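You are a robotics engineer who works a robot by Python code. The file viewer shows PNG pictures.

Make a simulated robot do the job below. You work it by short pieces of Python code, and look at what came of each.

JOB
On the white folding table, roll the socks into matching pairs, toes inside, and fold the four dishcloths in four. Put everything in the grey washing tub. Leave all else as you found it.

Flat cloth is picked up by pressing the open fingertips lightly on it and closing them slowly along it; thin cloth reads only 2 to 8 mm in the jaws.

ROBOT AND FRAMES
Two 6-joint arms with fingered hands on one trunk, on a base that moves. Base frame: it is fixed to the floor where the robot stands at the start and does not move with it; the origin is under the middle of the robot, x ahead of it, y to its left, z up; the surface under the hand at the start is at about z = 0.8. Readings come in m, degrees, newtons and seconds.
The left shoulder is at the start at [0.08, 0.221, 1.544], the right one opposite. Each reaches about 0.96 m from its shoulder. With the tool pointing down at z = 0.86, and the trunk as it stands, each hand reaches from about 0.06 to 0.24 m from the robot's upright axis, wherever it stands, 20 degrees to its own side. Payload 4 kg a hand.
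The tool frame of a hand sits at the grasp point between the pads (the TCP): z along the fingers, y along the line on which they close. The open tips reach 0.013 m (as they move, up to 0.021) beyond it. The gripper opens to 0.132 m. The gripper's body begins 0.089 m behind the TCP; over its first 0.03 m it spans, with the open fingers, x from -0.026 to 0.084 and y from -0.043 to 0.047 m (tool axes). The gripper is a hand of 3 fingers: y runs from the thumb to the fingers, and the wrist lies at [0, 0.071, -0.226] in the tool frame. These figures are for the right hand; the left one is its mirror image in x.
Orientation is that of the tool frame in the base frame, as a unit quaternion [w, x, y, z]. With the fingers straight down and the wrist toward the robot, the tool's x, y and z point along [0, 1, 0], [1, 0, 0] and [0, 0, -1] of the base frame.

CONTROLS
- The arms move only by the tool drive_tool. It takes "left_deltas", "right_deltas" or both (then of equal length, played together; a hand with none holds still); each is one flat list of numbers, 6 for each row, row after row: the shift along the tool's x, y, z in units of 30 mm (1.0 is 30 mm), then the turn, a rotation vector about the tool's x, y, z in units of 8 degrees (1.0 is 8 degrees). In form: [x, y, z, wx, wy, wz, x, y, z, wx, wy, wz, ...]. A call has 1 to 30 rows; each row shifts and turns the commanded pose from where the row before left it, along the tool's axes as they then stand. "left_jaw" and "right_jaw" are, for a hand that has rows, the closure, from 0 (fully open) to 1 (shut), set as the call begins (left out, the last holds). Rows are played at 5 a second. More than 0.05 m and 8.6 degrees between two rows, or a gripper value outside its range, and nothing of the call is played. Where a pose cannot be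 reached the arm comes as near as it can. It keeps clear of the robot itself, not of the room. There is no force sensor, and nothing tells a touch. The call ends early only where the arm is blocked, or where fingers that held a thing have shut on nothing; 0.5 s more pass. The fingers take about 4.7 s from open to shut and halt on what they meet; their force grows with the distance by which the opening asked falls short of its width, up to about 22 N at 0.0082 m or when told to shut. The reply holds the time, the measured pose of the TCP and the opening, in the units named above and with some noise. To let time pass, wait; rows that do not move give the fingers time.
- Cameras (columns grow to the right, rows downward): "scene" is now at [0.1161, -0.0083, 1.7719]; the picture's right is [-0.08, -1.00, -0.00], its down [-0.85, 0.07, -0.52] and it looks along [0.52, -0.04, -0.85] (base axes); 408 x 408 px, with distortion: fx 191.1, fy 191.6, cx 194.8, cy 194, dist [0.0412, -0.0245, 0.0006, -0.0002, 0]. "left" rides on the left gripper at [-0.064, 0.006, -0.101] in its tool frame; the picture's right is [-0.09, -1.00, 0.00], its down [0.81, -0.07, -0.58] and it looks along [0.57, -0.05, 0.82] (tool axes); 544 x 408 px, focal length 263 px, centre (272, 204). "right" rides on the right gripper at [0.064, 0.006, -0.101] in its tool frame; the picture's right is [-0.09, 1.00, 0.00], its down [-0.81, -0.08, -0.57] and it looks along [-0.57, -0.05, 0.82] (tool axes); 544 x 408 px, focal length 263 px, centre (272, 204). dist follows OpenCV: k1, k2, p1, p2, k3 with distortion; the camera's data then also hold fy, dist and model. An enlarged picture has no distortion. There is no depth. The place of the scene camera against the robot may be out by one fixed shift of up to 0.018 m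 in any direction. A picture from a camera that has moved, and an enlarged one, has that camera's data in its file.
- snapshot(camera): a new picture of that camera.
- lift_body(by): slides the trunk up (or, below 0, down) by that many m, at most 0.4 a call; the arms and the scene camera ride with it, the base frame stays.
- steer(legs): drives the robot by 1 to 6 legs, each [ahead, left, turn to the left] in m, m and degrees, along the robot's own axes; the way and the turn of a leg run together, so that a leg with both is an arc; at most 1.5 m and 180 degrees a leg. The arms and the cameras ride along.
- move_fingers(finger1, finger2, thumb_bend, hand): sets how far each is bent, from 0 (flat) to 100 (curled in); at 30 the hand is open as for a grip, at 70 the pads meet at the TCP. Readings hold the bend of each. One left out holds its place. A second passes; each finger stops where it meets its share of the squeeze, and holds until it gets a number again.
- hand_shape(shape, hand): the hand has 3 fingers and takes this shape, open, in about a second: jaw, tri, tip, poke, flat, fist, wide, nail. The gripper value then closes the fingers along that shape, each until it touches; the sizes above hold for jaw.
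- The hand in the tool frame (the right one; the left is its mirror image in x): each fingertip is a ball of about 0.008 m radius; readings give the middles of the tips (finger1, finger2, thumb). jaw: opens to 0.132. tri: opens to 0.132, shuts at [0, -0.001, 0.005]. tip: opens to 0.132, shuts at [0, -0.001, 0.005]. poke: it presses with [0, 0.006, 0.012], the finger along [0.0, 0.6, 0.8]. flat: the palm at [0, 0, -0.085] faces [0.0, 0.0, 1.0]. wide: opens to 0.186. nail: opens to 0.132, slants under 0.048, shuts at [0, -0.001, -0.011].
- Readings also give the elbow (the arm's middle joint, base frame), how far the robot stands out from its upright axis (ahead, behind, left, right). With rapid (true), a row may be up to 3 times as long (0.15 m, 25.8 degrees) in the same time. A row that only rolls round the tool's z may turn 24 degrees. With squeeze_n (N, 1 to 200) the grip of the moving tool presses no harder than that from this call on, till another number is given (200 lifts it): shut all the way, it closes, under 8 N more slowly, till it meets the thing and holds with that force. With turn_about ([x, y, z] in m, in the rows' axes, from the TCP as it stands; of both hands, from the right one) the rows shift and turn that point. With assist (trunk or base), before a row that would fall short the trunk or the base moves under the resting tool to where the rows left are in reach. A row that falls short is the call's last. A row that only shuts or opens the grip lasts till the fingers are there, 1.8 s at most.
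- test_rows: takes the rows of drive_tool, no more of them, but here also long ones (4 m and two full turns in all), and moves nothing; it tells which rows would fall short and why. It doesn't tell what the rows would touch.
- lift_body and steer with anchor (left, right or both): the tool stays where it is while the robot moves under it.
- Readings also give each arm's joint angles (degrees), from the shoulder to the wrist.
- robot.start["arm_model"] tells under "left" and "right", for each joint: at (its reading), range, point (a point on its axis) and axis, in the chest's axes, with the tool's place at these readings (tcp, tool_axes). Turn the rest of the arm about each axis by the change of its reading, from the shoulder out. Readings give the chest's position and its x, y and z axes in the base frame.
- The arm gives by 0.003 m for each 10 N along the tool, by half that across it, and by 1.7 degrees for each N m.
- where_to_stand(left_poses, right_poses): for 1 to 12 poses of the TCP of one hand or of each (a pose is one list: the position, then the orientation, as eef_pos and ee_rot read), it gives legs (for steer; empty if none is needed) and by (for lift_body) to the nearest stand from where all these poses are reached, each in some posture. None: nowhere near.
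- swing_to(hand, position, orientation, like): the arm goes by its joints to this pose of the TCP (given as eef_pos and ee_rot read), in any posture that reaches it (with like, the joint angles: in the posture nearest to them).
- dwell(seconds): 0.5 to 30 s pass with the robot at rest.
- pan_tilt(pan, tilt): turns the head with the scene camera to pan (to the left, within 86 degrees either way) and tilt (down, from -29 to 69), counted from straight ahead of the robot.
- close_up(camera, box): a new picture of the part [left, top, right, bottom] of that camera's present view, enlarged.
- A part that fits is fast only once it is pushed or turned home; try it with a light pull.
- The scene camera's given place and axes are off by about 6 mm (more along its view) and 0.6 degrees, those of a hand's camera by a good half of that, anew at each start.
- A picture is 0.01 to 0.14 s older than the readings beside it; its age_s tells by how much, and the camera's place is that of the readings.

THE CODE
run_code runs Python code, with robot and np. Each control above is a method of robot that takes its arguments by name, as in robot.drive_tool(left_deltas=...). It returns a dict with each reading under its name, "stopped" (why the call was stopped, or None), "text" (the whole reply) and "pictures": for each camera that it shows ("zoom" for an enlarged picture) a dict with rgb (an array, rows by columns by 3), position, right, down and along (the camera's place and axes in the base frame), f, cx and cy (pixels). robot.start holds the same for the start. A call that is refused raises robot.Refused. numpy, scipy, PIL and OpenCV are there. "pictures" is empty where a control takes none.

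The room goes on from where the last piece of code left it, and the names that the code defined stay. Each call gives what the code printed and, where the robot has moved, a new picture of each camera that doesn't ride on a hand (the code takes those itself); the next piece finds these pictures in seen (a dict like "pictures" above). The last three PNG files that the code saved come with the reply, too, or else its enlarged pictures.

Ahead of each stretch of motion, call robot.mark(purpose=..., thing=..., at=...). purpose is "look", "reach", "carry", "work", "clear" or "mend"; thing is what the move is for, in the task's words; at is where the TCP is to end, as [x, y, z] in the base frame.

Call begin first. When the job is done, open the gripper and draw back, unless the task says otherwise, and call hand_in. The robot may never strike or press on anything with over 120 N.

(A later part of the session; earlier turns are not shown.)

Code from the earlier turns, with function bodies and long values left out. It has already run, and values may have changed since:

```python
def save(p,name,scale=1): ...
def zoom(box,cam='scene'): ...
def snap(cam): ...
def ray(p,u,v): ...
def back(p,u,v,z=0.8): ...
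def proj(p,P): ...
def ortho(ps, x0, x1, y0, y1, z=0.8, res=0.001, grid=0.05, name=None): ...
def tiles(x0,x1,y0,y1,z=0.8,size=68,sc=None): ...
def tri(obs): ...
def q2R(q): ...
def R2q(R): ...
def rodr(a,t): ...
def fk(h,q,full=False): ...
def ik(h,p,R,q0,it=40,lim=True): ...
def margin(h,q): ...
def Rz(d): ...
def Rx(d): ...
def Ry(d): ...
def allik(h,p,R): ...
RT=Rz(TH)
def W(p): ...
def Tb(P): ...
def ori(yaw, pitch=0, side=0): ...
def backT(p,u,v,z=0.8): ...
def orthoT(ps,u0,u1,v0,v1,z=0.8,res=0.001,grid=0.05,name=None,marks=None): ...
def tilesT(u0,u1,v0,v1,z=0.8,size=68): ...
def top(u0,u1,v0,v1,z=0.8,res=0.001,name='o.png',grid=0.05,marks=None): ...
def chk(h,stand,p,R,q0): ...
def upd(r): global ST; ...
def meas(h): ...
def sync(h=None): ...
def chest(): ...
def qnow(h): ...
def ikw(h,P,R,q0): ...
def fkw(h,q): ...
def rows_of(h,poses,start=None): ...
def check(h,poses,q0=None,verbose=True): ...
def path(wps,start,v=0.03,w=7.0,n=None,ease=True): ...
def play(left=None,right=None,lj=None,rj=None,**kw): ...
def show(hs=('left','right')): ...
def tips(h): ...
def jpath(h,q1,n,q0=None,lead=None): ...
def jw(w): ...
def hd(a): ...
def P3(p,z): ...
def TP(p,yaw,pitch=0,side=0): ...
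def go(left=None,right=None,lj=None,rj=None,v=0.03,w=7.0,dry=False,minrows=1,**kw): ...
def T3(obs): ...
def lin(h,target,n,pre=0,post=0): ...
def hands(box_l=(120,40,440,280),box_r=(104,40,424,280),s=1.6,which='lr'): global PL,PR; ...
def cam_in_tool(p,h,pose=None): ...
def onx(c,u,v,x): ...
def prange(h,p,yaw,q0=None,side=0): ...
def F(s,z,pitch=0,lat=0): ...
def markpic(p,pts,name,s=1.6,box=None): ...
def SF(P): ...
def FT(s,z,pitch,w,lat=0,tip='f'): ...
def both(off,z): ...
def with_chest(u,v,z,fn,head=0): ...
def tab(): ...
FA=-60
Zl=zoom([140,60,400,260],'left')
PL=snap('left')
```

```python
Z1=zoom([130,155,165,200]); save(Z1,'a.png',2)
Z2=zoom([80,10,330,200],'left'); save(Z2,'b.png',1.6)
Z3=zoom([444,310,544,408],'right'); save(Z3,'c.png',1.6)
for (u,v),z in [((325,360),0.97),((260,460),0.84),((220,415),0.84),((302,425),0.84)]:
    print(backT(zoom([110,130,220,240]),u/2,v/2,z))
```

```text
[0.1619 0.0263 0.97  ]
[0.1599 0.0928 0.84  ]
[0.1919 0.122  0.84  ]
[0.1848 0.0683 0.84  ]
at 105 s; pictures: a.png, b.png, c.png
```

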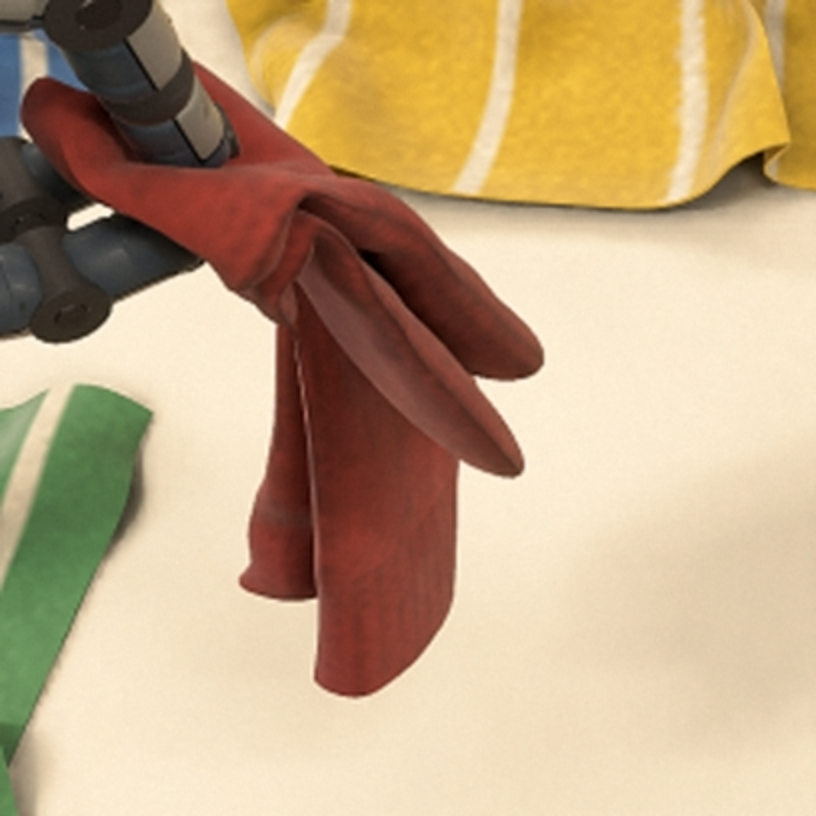

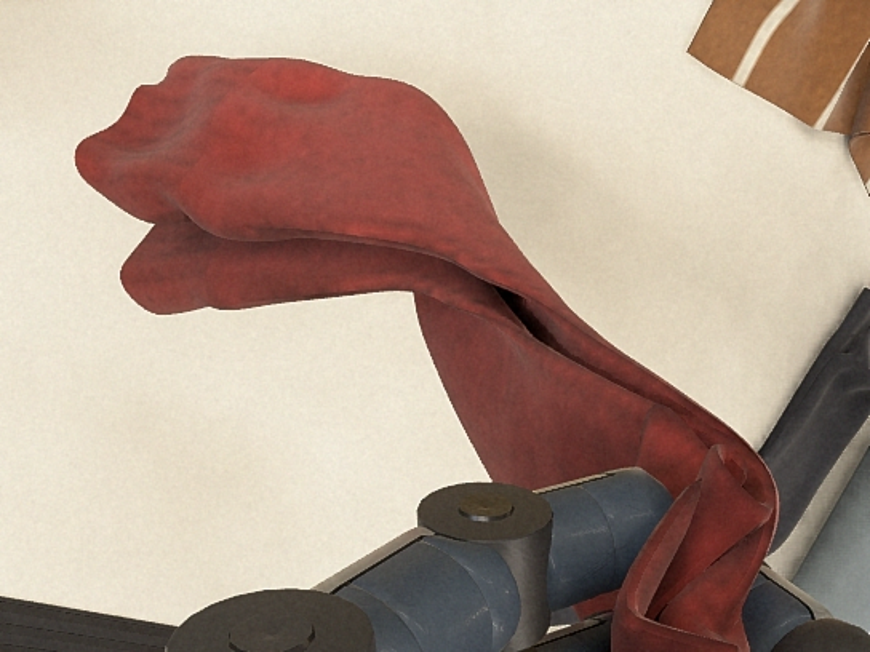

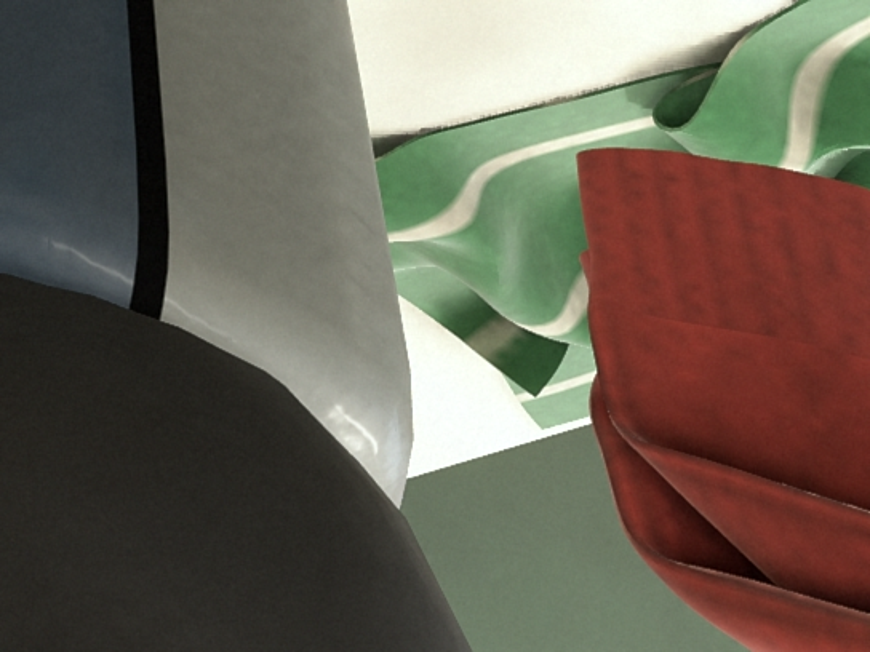

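```python
for p in [(0.06,0.10,1.08),(0.10,0.09,1.03),(0.15,0.06,0.98)]:
  for yaw in (80,90,100,110):
    s=''
    for pitch in (10,25,40,55):
        q,e=ikw('left',*TP(p,yaw,pitch),qnow('left')); s+=' | %d: %s'%(pitch,'m%d'%margin('left',q) if e<1e-3 else 'x%.3f'%e)
    print(p,yaw,s)
print(T3([(Z1,355/2,695/2),(Z2,150/1.6,305/1.6)]),T3([(Z1,245/2,585/2),(Z2,78/1.6,160/1.6)]),T3([(Z1,450/2,610/2),(Z3,580/1.6,150/1.6)]))
```

```text
(0.06, 0.1, 1.08) 80  | 10: x0.160 | 25: x0.138 | 40: x0.120 | 55: x0.107
(0.06, 0.1, 1.08) 90  | 10: x0.118 | 25: x0.095 | 40: x0.078 | 55: x0.065
(0.06, 0.1, 1.08) 100  | 10: x0.076 | 25: x0.052 | 40: x0.035 | 55: x0.025
(0.06, 0.1, 1.08) 110  | 10: x0.035 | 25: x0.008 | 40: m1 | 55: m2
(0.1, 0.09, 1.03) 80  | 10: x0.113 | 25: x0.107 | 40: x0.102 | 55: x0.101
(0.1, 0.09, 1.03) 90  | 10: x0.068 | 25: x0.059 | 40: x0.054 | 55: x0.053
(0.1, 0.09, 1.03) 100  | 10: x0.023 | 25: x0.011 | 40: x0.006 | 55: x0.006
(0.1, 0.09, 1.03) 110  | 10: m3 | 25: m5 | 40: m6 | 55: m6
(0.15, 0.06, 0.98) 80  | 10: x0.045 | 25: x0.049 | 40: x0.056 | 55: x0.069
(0.15, 0.06, 0.98) 90  | 10: m0 | 25: m0 | 40: x0.006 | 55: x0.017
(0.15, 0.06, 0.98) 100  | 10: m6 | 25: m7 | 40: m7 | 55: m5
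(0.15, 0.06, 0.98) 110  | 10: m13 | 25: m15 | 40: m15 | 55: m13
(array([0.1337, 0.0816, 0.8858]), array([1.2, 1.2])) (array([0.1597, 0.109 , 0.8947]), array([1.8, 1.8])) (array([0.1788, 0.0707, 0.8583]), array([9., 9.]))
at 105 s; pictures: none, as the robot has not moved
```

```python
def tab():
  for p in [(0.10,0.06,1.08),(0.10,0.0,1.08),(0.16,0.06,1.08)]:
    for yaw in (130,140,150,160):
        s=''
        for pitch,side in ((0,-15),(0,-30),(15,-30),(0,-40)):
            q,e=ikw('left',*TP(p,yaw,pitch,side),qnow('left')); s+=' | %d,%d: %s'%(pitch,side,'m%d'%margin('left',q) if e<1e-3 else 'x%.3f'%e)
        print(p,yaw,s)
tab(); print('trunk up'); with_chest(-0.316,-0.142,1.58,tab)
print(RT.T@ori(140,0,-30)[:,2])
```

```text
(0.1, 0.06, 1.08) 130  | 0,-15: x0.006 | 0,-30: x0.027 | 15,-30: m2 | 0,-40: x0.034
(0.1, 0.06, 1.08) 140  | 0,-15: m3 | 0,-30: m0 | 15,-30: m8 | 0,-40: m0
(0.1, 0.06, 1.08) 150  | 0,-15: m7 | 0,-30: m2 | 15,-30: m11 | 0,-40: x0.007
(0.1, 0.06, 1.08) 160  | 0,-15: m1 | 0,-30: x0.018 | 15,-30: m7 | 0,-40: x0.032
(0.1, 0.0, 1.08) 130  | 0,-15: m3 | 0,-30: m1 | 15,-30: m9 | 0,-40: m0
(0.1, 0.0, 1.08) 140  | 0,-15: m7 | 0,-30: m2 | 15,-30: m11 | 0,-40: x0.007
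(0.1, 0.0, 1.08) 150  | 0,-15: m1 | 0,-30: x0.018 | 15,-30: m7 | 0,-40: x0.033
(0.1, 0.0, 1.08) 160  | 0,-15: x0.032 | 0,-30: x0.050 | 15,-30: m2 | 0,-40: x0.060
(0.16, 0.06, 1.08) 130  | 0,-15: m2 | 0,-30: x0.005 | 15,-30: m6 | 0,-40: x0.012
(0.16, 0.06, 1.08) 140  | 0,-15: m6 | 0,-30: m4 | 15,-30: m12 | 0,-40: m3
(0.16, 0.06, 1.08) 150  | 0,-15: m8 | 0,-30: m2 | 15,-30: m11 | 0,-40: x0.002
(0.16, 0.06, 1.08) 160  | 0,-15: m1 | 0,-30: x0.018 | 15,-30: m6 | 0,-40: x0.031
trunk up
(0.1, 0.06, 1.08) 130  | 0,-15: m15 | 0,-30: m8 | 15,-30: m11 | 0,-40: m5
(0.1, 0.06, 1.08) 140  | 0,-15: m21 | 0,-30: m14 | 15,-30: m18 | 0,-40: m11
(0.1, 0.06, 1.08) 150  | 0,-15: m22 | 0,-30: m19 | 15,-30: m26 | 0,-40: m17
(0.1, 0.06, 1.08) 160  | 0,-15: m13 | 0,-30: m13 | 15,-30: m27 | 0,-40: m12
(0.1, 0.0, 1.08) 130  | 0,-15: m21 | 0,-30: m14 | 15,-30: m18 | 0,-40: m11
(0.1, 0.0, 1.08) 140  | 0,-15: m21 | 0,-30: m19 | 15,-30: m26 | 0,-40: m17
(0.1, 0.0, 1.08) 150  | 0,-15: m13 | 0,-30: m13 | 15,-30: m27 | 0,-40: m12
(0.1, 0.0, 1.08) 160  | 0,-15: m4 | 0,-30: m6 | 15,-30: m21 | 0,-40: m6
(0.16, 0.06, 1.08) 130  | 0,-15: m17 | 0,-30: m11 | 15,-30: m14 | 0,-40: m8
(0.16, 0.06, 1.08) 140  | 0,-15: m23 | 0,-30: m17 | 15,-30: m21 | 0,-40: m14
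(0.16, 0.06, 1.08) 150  | 0,-15: m20 | 0,-30: m18 | 15,-30: m29 | 0,-40: m17
(0.16, 0.06, 1.08) 160  | 0,-15: m12 | 0,-30: m11 | 15,-30: m24 | 0,-40: m11
[-0.3214 -0.383  -0.866 ]
at 105 s; pictures: none, as the robot has not moved
```

```python
go([TP((0.14,0.055,1.08),140,6,-32)],v=0.02,w=5); show(['left'])
upd(robot.dwell(seconds=0.8))
hands(None,None,s=1.3); save(zoom([125,140,195,210]),'c.png',2)
```

```text
left T [0.1405 0.0532 1.08  ] err mm [ 0.5 -1.8  0. ] deg [ 0.1 -0.3  0.1] w 0.0 bend [71.0, 71.0, 68.0] q [  18.   11.  116.   59. -109.  162.]
at 110 s; pictures: scene, a.png, b.png, c.png
```

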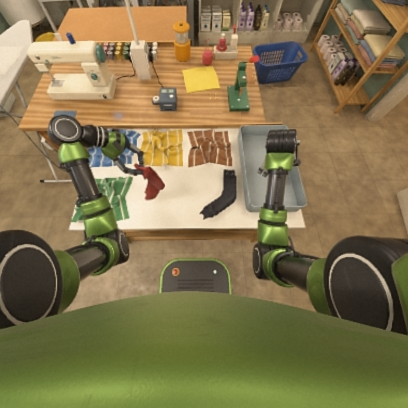

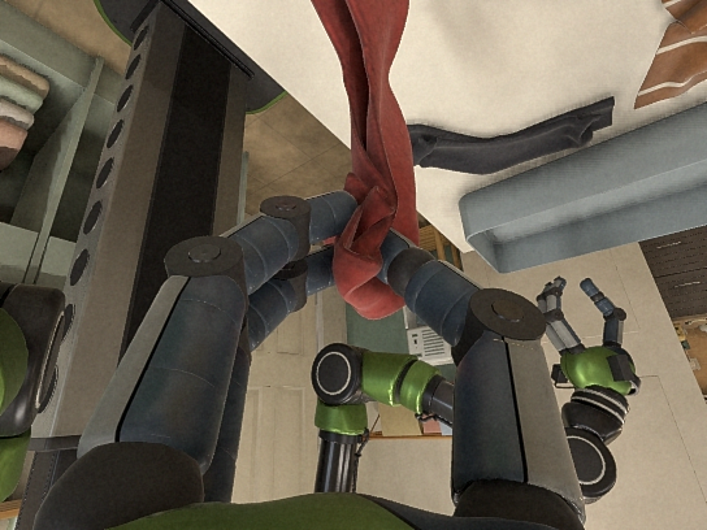

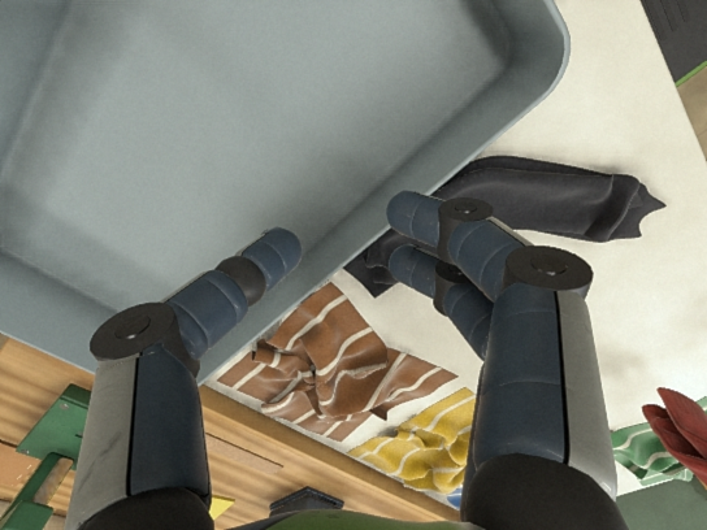

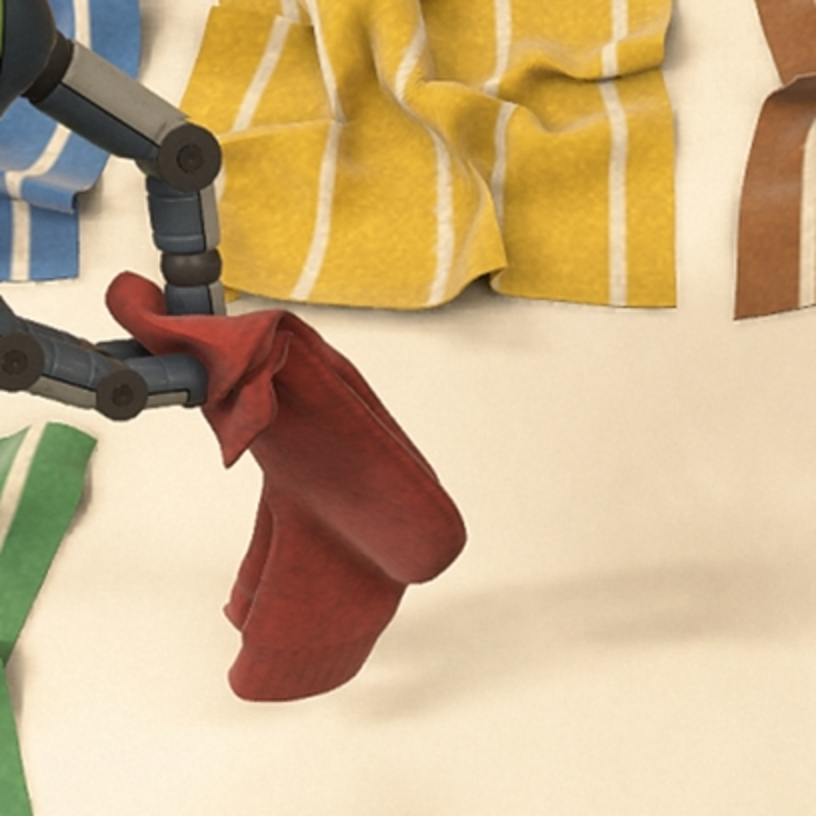

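```python
Z1=zoom([125,140,195,210]); 
for z in (0.83,0.85,0.87): print(z,backT(Z1,235/2,685/2,z),backT(Z1,360/2,675/2,z))
PRz=snap('right'); print(T3([(Z1,235/2,685/2),(PRz,657/1.3,388/1.3)]),T3([(Z1,360/2,675/2),(PRz,657/1.3,388/1.3)]))
wl=[TP((0.11,0.095,1.05),130,12,-28),TP((0.125,0.07,1.01),126,12,-26),TP((0.17,0.02,0.96),126,12,-20),TP((0.21,-0.04,0.92),128,15,-12)]
ps=go(wl,v=0.015,dry=True)
```

```text
0.83 [0.1294 0.0922 0.83  ] [0.1339 0.042  0.83  ]
0.85 [0.1212 0.0866 0.85  ] [0.1256 0.0376 0.85  ]
0.87 [0.113 0.081 0.87 ] [0.1172 0.0332 0.87  ]
(array([0.1451, 0.1014, 0.8015]), array([3.7, 3.7])) (array([0.1425, 0.0447, 0.8275]), array([7.2, 7.2]))
left rows 20 min margin 1 max joint step 4 bad [] end q [  1.   5.  98.  50. -76. 129.]
at 111 s; pictures: 190_zoom.png
```

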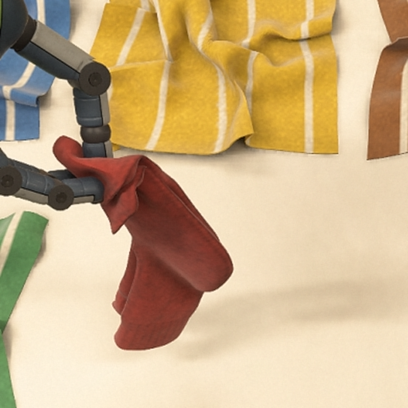

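```python
wl=[TP((0.115,0.09,1.055),131,12,-28),TP((0.135,0.07,1.005),127,12,-26),TP((0.18,0.025,0.955),127,12,-20)]
go(wl,v=0.015); show(['left'])
hands(None,None,s=1.3,which='l'); save(zoom([130,145,205,220]),'c.png',2)
```

```text
left T [0.18   0.0233 0.9552] err mm [-0.  -1.7  0.2] deg [-0.2 -0.1  0. ] w 0.0 bend [71.0, 71.0, 68.0] q [ 11.   6. 101.  55. -94. 132.]
at 115 s; pictures: scene, a.png, c.png
```

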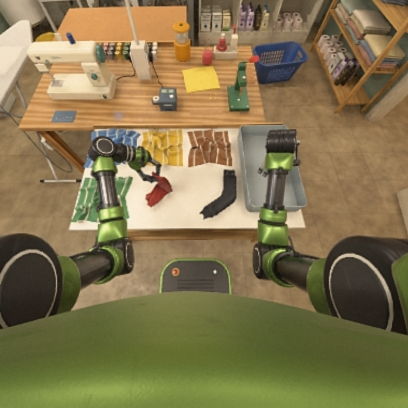

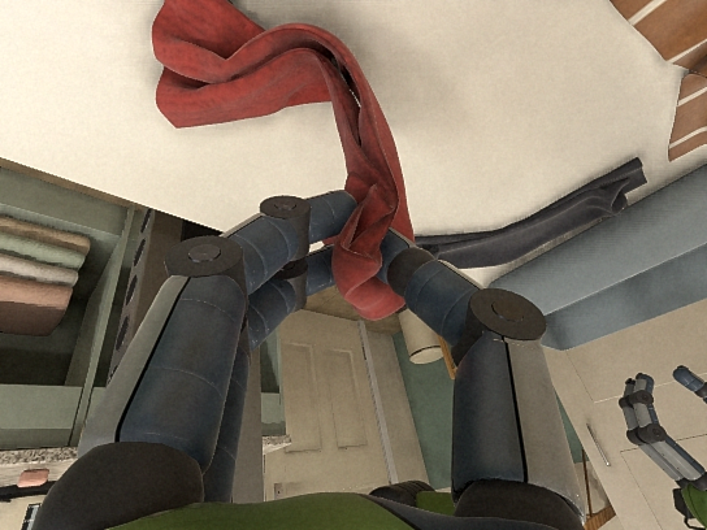

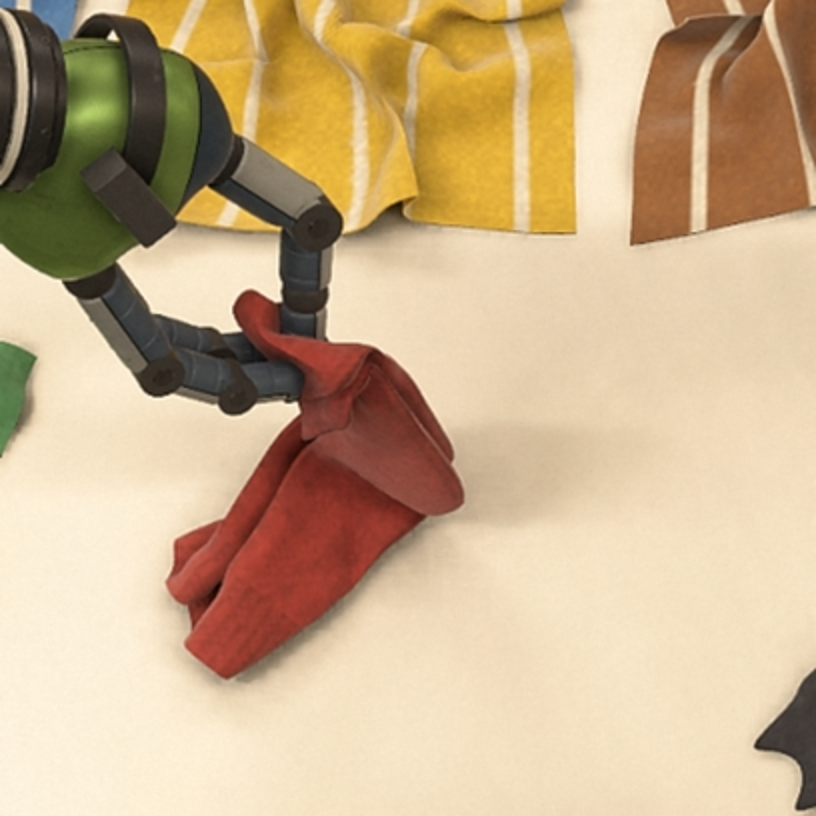

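```python
wl=[TP((0.225,-0.02,0.915),132,16,-12),TP((0.262,-0.075,0.875),136,22,-5)]
go(wl,v=0.015); show(['left'])
hands(None,None,s=1.3,which='l'); save(zoom([130,145,205,220]),'c.png',2)
```

```text
left T [ 0.2615 -0.0763  0.8755] err mm [-0.5 -1.3  0.5] deg [ 0.1 -0.3  0.1] w 0.0 bend [71.0, 71.0, 68.0] q [ -5.   4.  89.  50. -52. 124.]
at 120 s; pictures: scene, a.png, c.png
```

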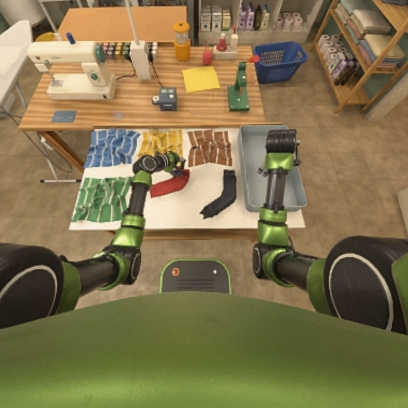

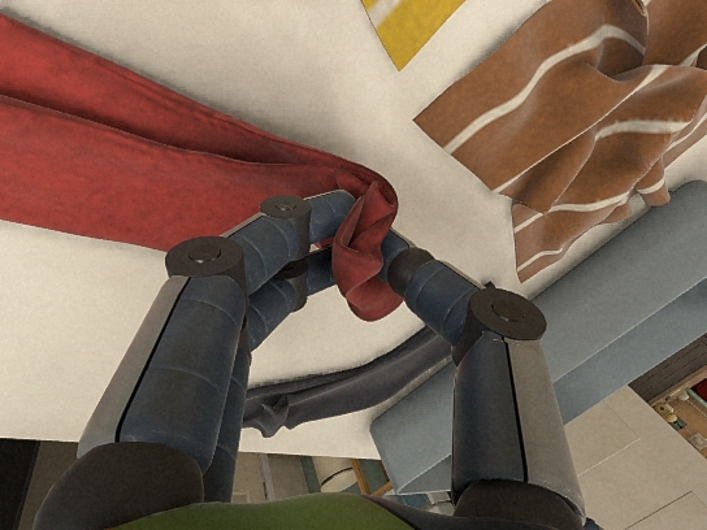

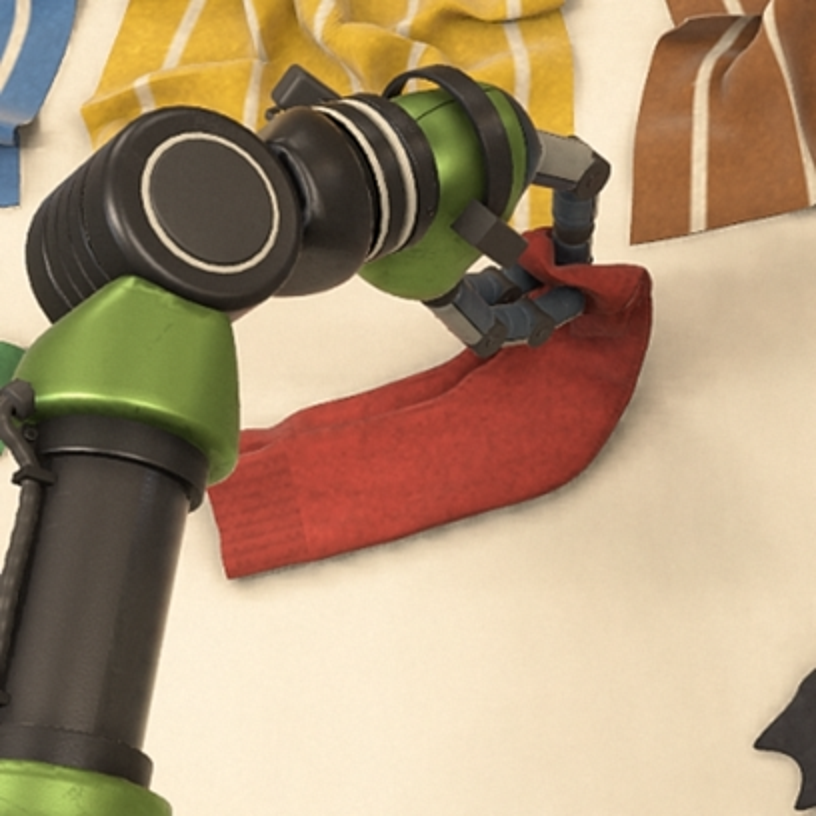

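```python
Z1=zoom([130,145,205,220])
for a in [(228,577),(400,527),(555,490),(590,462),(615,420),(640,365),(465,350),(400,380),(290,415)]: print(a,backT(Z1,a[0]/2,a[1]/2,0.805))
for a in [(0,15),(150,80),(260,133),(340,157),(0,220),(165,252)]: print(a,backT(PL,a[0]/1.3,a[1]/1.3,0.805))
print(tips('left'))
orthoT(PL,0.12,0.36,-0.18,0.12,z=0.805,res=0.0004,grid=0.02,name='b.png',marks=tips('left'));
top(0.10,0.36,-0.18,0.14,z=0.805,res=0.0004,grid=0.02,marks=tips('left'));
```

```text
(228, 577) [0.1438 0.0714 0.805 ]
(400, 527) [ 0.1685 -0.0043  0.805 ]
(555, 490) [ 0.1871 -0.074   0.805 ]
(590, 462) [ 0.2013 -0.0897  0.805 ]
(615, 420) [ 0.223  -0.1008  0.805 ]
(640, 365) [ 0.2519 -0.1119  0.805 ]
(465, 350) [ 0.2598 -0.0294  0.805 ]
(400, 380) [0.2438 0.0002 0.805 ]
(290, 415) [0.2253 0.0502 0.805 ]
(0, 15) [0.2339 0.0278 0.805 ]
(150, 80) [ 0.2475 -0.0091  0.805 ]
(260, 133) [ 0.2604 -0.0503  0.805 ]
(340, 157) [ 0.2788 -0.0868  0.805 ]
(0, 220) [ 0.1652 -0.      0.805 ]
(165, 252) [ 0.1846 -0.0555  0.805 ]
[[ 0.2684 -0.0672  0.8673]
 [ 0.251  -0.0838  0.8704]
 [ 0.2697 -0.0848  0.8762]]
at 124 s; pictures: b.png, o.png
```

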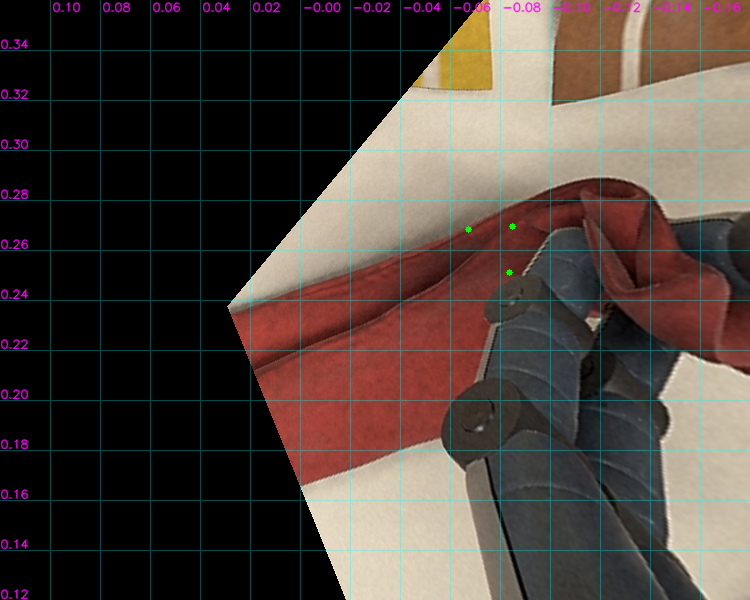

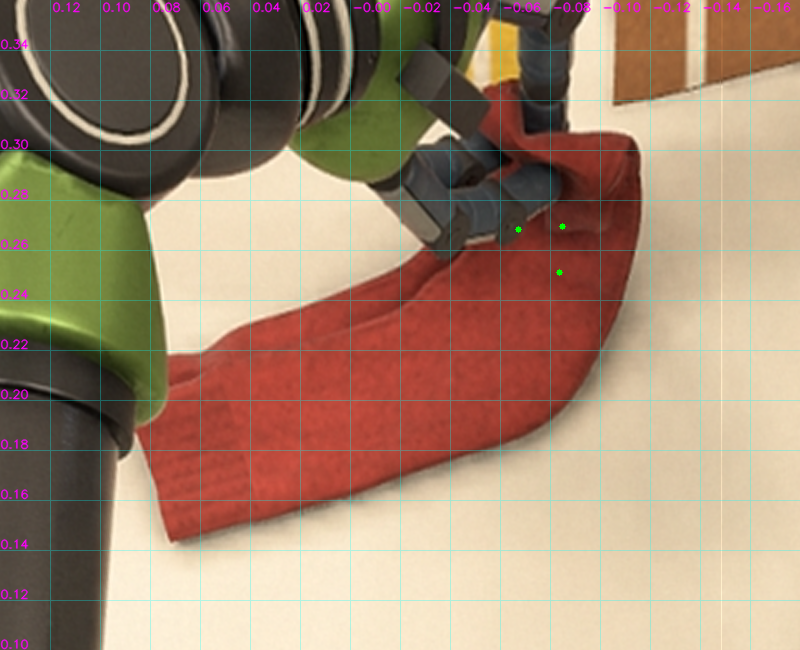

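```python
wl=[TP((0.25,-0.115,0.862),134,24,-2),TP((0.238,-0.158,0.858),132,26,0)]
go(wl,v=0.015); show(['left'])
PL=snap('left'); save(PL,'a.png',1.4)
top(0.10,0.36,-0.26,0.08,z=0.805,res=0.0004,grid=0.02,marks=tips('left'));
```

```text
left T [ 0.2376 -0.1597  0.8573] err mm [-0.4 -1.7 -0.7] deg [-0.2  0.   0.1] w 0.0 bend [71.0, 71.0, 68.0] q [-18.   1.  88.  50. -37. 123.]
at 126 s; pictures: scene, a.png, o.png
```

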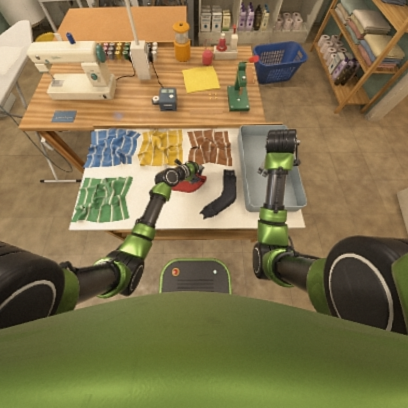

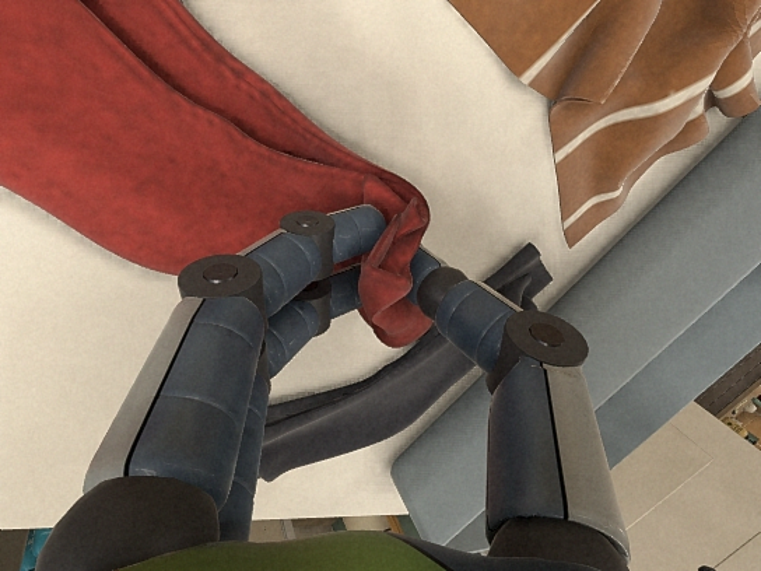

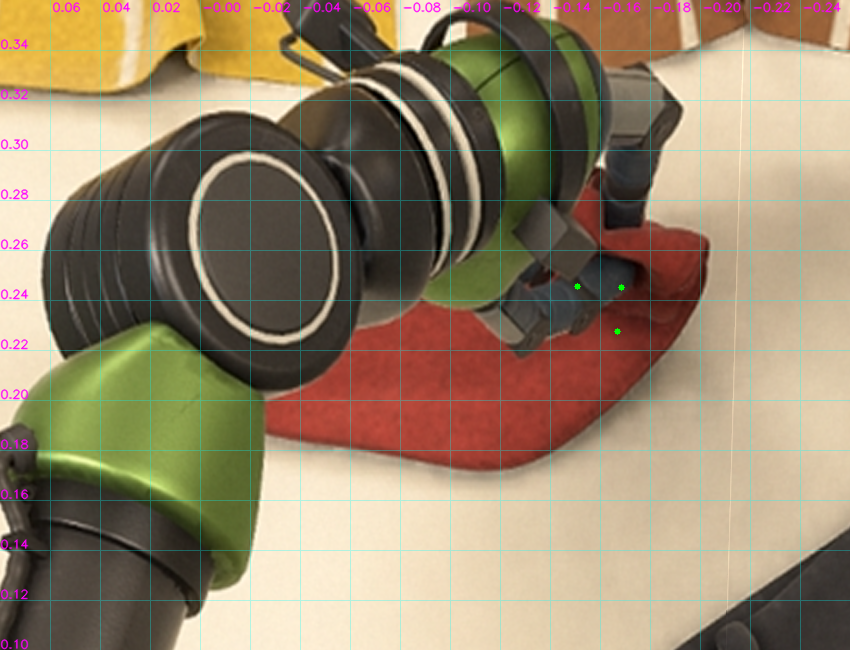

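```python
O=np.array([0.205,-0.118,0])+0.185*hd(-47); FA=133; fd=hd(FA); fl=hd(FA+90)
def G(s,z,pitch=0,lat=0,yaw=None): return TP(P3(O+s*fd+lat*fl,z),FA if yaw is None else yaw,pitch)   # fingers ahead, pitch>0 leans forward
go([G(0.124,0.84,28),G(0.128,0.826,30)],v=0.01); show(['left'])
PL=snap('left'); save(zoom([130,50,400,260],'left'),'a.png',1.6)
top(0.14,0.34,-0.26,-0.04,z=0.815,res=0.0003,grid=0.02,marks=tips('left'));
```

```text
left T [ 0.2434 -0.161   0.8255] err mm [-0.5 -1.3 -0.5] deg [-0.2  0.   0.2] w 0.0 bend [71.0, 72.0, 68.0] q [-17.   1.  80.  65. -31. 107.]
at 127 s; pictures: scene, a.png, o.png
```

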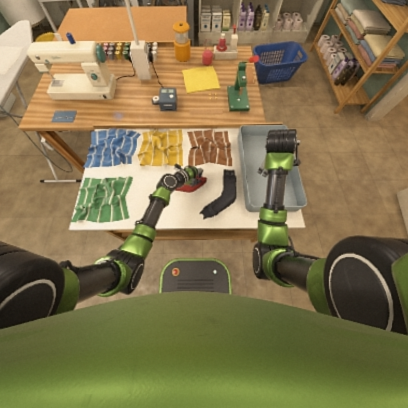

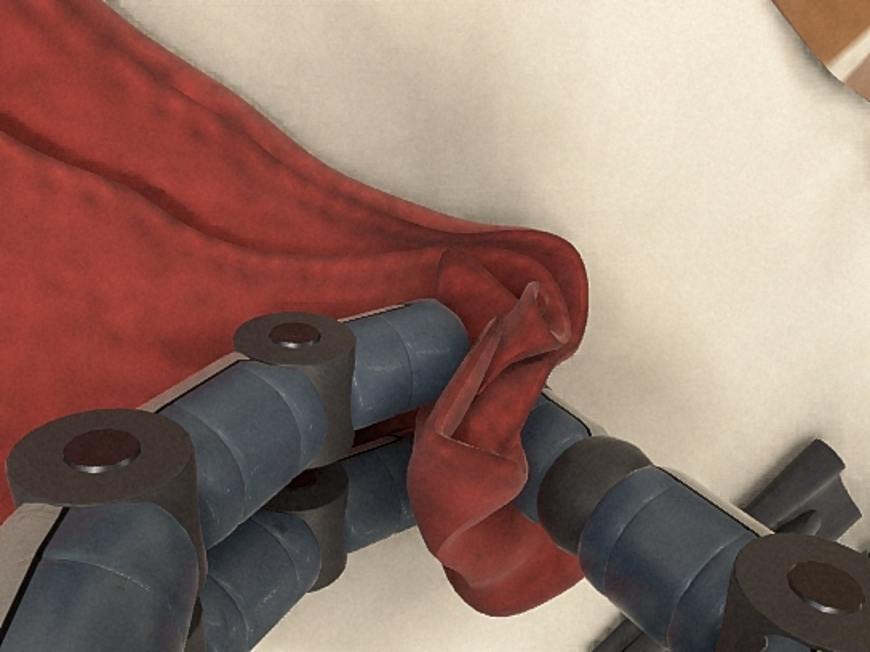

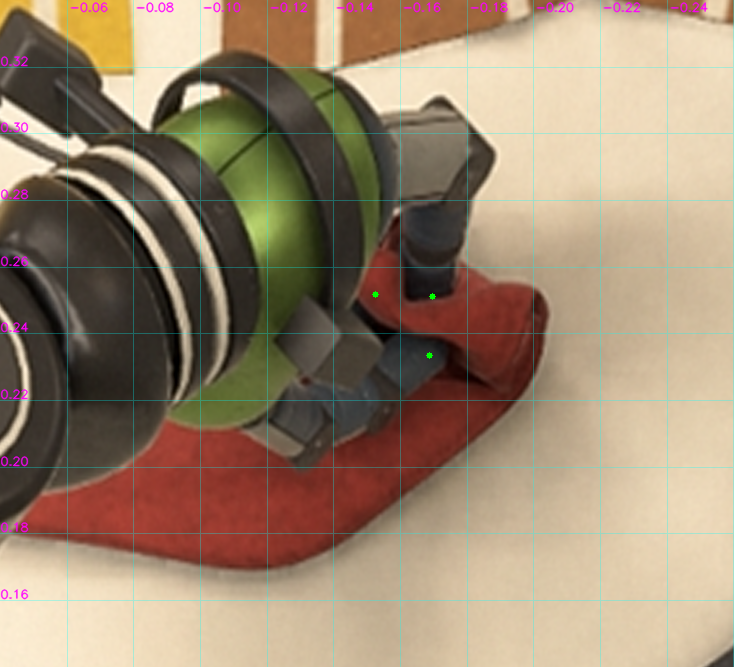

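```python
def SF(P): d=np.array(P)-P3(O,0); return np.array([d@fd,d@fl,P[2]])
print([SF(t) for t in tips('left')])
def GT(s,z,pitch,w,lat=0,tip='t',yaw=None):
    R=ori(FA if yaw is None else yaw,pitch); off=np.array([0,w/2+0.008,0.005]) if tip=='f' else np.array([0,-w/2-0.009,0.004])
    return (W(P3(O+s*fd+lat*fl,z))-R@off,R)
ps=[GT(0.1195,0.828,30,0.0),GT(0.121,0.829,28,0.002),GT(0.122,0.8295,24,0.007),GT(0.123,0.83,19,0.013),GT(0.124,0.83,14,0.018),GT(0.125,0.83,10,0.024),GT(0.126,0.83,7,0.03),GT(0.127,0.83,5,0.035)]
play(ps,lj=jw(0.035)); show(['left']); print([SF(t) for t in tips('left')])
save(zoom([130,50,400,260],'left'),'a.png',1.6)
top(0.14,0.34,-0.26,-0.04,z=0.815,res=0.0003,grid=0.02,marks=tips('left'));
```

```text
[array([ 0.128 , -0.0106,  0.818 ]), array([0.1284, 0.0136, 0.8192]), array([0.1158, 0.0014, 0.8278])]
left T [ 0.2265 -0.142   0.8312] err mm [ 0.1 -1.1 -0.5] deg [ 0.  -0.  -0.1] w 0.0343 bend [59.0, 59.0, 60.0] q [-21.   8.  83.  23. -51. 146.]
[array([ 0.178 , -0.0121,  0.8237]), array([0.1783, 0.0128, 0.8233]), array([0.1253, 0.0004, 0.8297])]
at 129 s; pictures: scene, a.png, o.png
```

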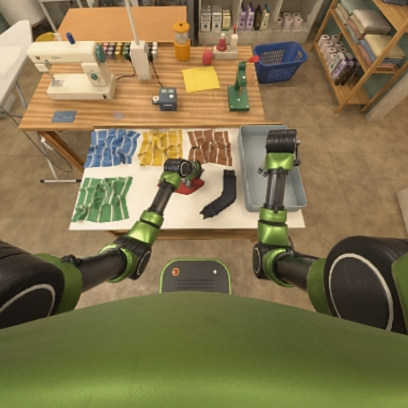

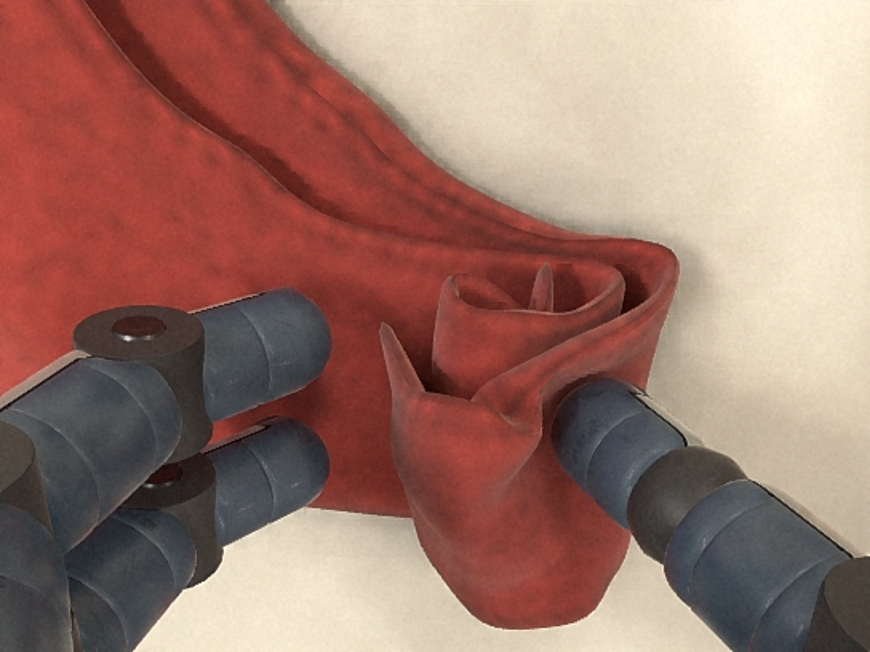

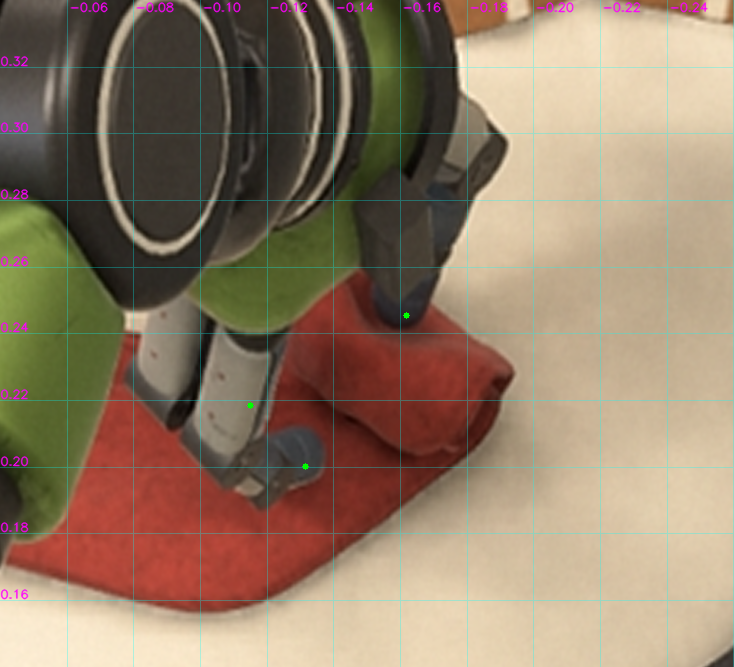

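```python
Zl=zoom([130,50,400,260],'left'); Zs=zoom([170,160,210,200]); save(Zs,'a.png',2)
for nm,a,z in [('rear far',(677,262),0.812),('front far inner',(437,300),0.815),('horn',(385,325),0.83),('top far',(475,400),0.84),('near end',(520,628),0.83),('inner corner',(330,215),0.807),('inner corner low',(440,165),0.803)]:
    print(nm,SF(backT(Zl,a[0]/1.6,a[1]/1.6,z)))
for yaw in (133,125,118):
    print(yaw,prange('left',P3(O+0.135*fd,0.82),yaw),prange('left',P3(O+0.17*fd,0.83),yaw))
```

```text
rear far [ 0.1192 -0.0228  0.812 ]
front far inner [ 0.1562 -0.0157  0.815 ]
horn [ 0.1644 -0.0181  0.83  ]
top far [ 0.1527 -0.0128  0.84  ]
near end [0.1381 0.0387 0.83  ]
inner corner [ 0.1726 -0.0249  0.807 ]
inner corner low [ 0.1563 -0.0323  0.803 ]
133 [75, -30] [80, -40]
125 [70, -35] [75, -40]
118 [70, -35] [75, -45]
at 129 s; pictures: a.png
```

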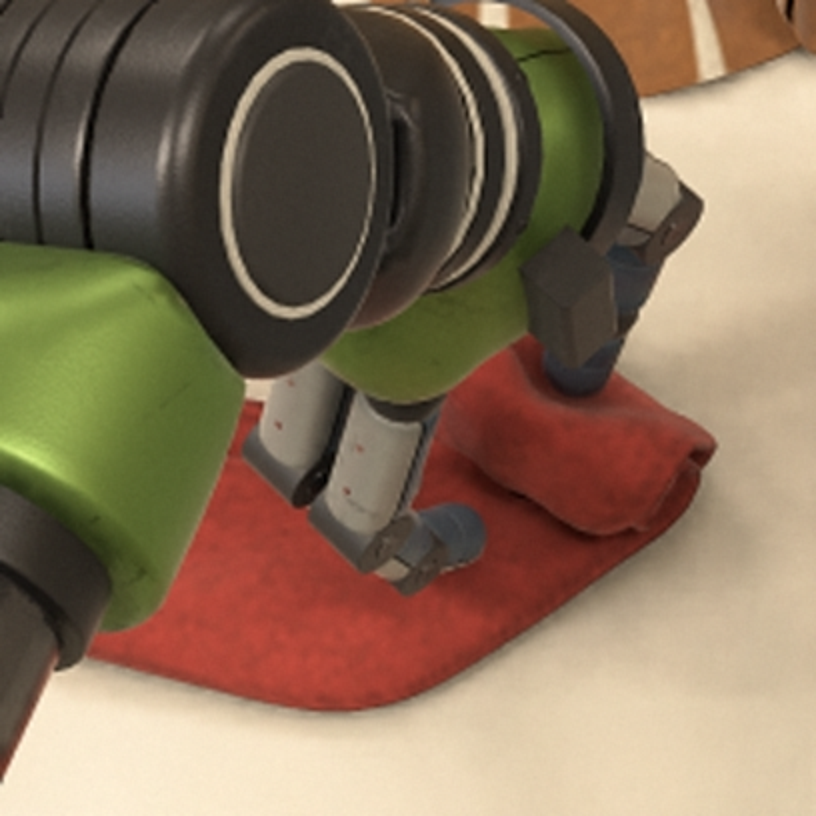

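```python
Y=129
go([GT(0.118,0.837,-6,0.045,0.002,yaw=132),GT(0.101,0.83,-24,0.058,0.005,yaw=130),GT(0.103,0.8105,-33,0.058,0.006,yaw=Y)],lj=jw(0.058),v=0.012,w=5); show(['left']); print([SF(t) for t in tips('left')])
save(zoom([110,40,440,290],'left'),'a.png',1.6)
```

```text
left T [ 0.2391 -0.1622  0.8358] err mm [ 1.2 -3.2  1.2] deg [ 0.1 -0.3  0.1] w 0.0556 bend [53.0, 53.0, 53.0] q [-29.  40.  36.   3. -69. 157.]
[array([ 0.1623, -0.0093,  0.8513]), array([0.1627, 0.0145, 0.8509]), array([0.1013, 0.0072, 0.813 ])]
at 132 s; pictures: scene, a.png
```

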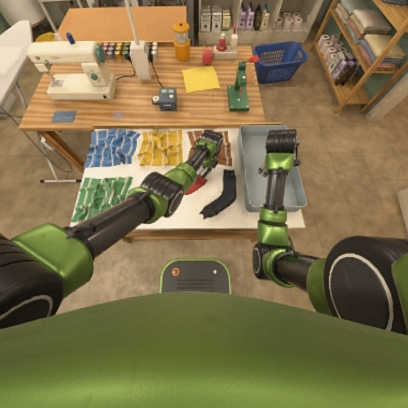

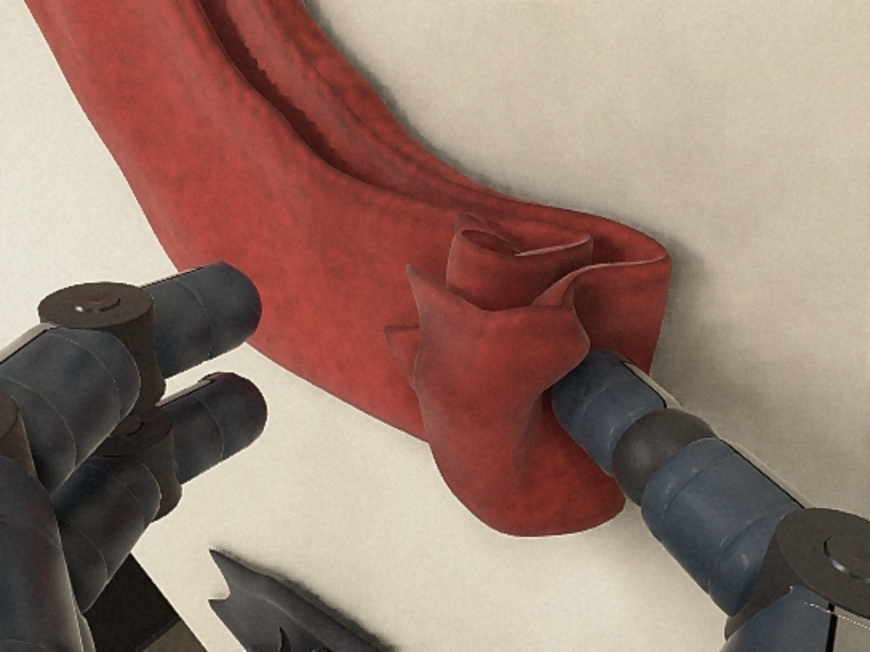

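```python
Zl2=zoom([110,40,440,290],'left'); PR=snap('right')
for nm,a,zs in [('rear far',(671,260),(0.808,0.818)),('front inner',(449,265),(0.812,0.822)),('horn',(409,266),(0.82,0.83)),('horn2',(385,328),(0.815,0.825)),('top far',(530,308),(0.83,0.84)),('near end',(540,535),(0.815,0.83)),('inner corner',(350,175),(0.807,)),('heel',(190,285),(0.805,))]:
    print(nm,[SF(backT(Zl2,a[0]/1.6,a[1]/1.6,z)) for z in zs])
save(zoom([175,160,215,200]),'a.png',2); save(PR,'b.png',1.5)
print(proj(PR,W(P3(O+0.12*fd,0.82))))
```

```text
rear far [array([ 0.1005, -0.0196,  0.808 ]), array([ 0.0984, -0.0227,  0.818 ])]
front inner [array([ 0.1408, -0.011 ,  0.812 ]), array([ 0.1349, -0.015 ,  0.822 ])]
horn [array([ 0.1448, -0.0121,  0.82  ]), array([ 0.1381, -0.0164,  0.83  ])]
horn2 [array([0.1539, 0.0049, 0.815 ]), array([ 0.1467, -0.0007,  0.825 ])]
top far [array([ 0.1152, -0.0146,  0.83  ]), array([ 0.111 , -0.0191,  0.84  ])]
near end [array([0.1128, 0.042 , 0.815 ]), array([0.1077, 0.0285, 0.83  ])]
inner corner [array([ 0.1686, -0.0228,  0.807 ])]
heel [array([0.2278, 0.0159, 0.805 ])]
[[379.0764 261.1838]]
at 132 s; pictures: a.png, b.png
```

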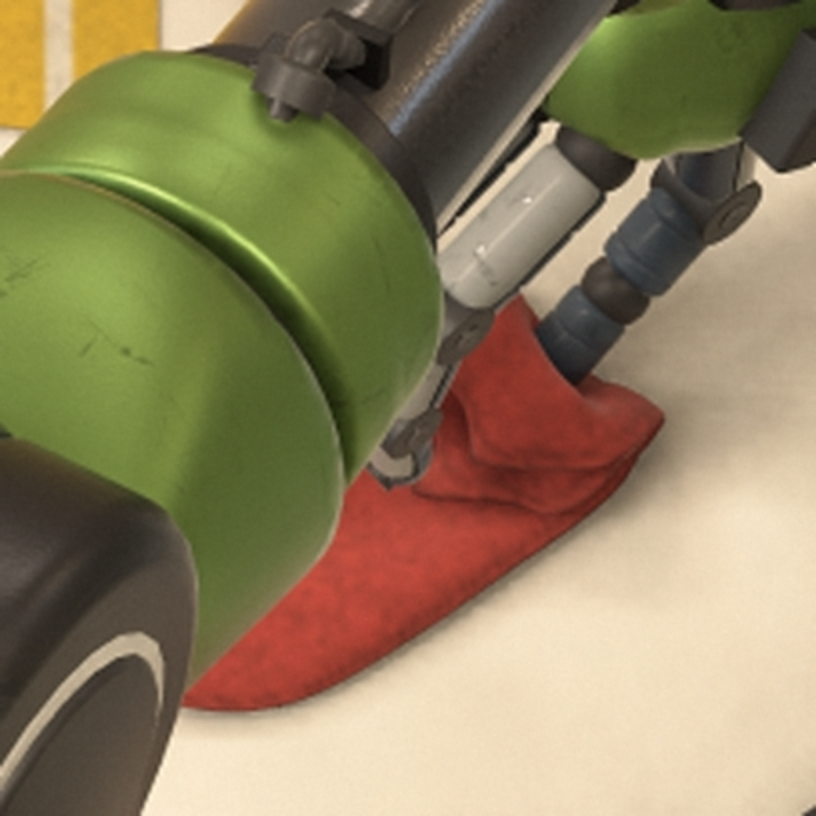

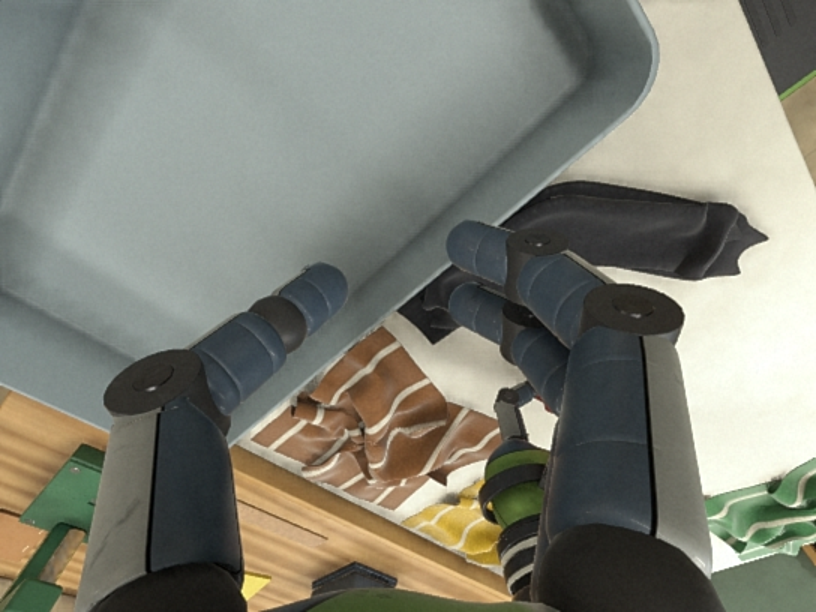

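```python
ps=[]
for i in range(10):
    w_=max(0.058-0.0056*(i+0.6),0.006); ps.append(GT(0.103+0.0008*i,0.8115,-33,w_,0.007,yaw=Y))
play(ps+[ps[-1]],lj=jw(0.006)); show(['left']); print([SF(t) for t in tips('left')])
save(zoom([140,60,400,260],'left'),'a.png',1.6)
```

```text
left T [ 0.2451 -0.1725  0.8229] err mm [-0.8 -1.1  1.5] deg [-0.1 -0.2  0.1] w 0.0049 bend [69.0, 69.0, 69.0] q [-30.  51.  11.   3. -56. 157.]
[array([ 0.1286, -0.0049,  0.8241]), array([0.13  , 0.0186, 0.8242]), array([0.1126, 0.0079, 0.8162])]
at 135 s; pictures: scene, a.png
```

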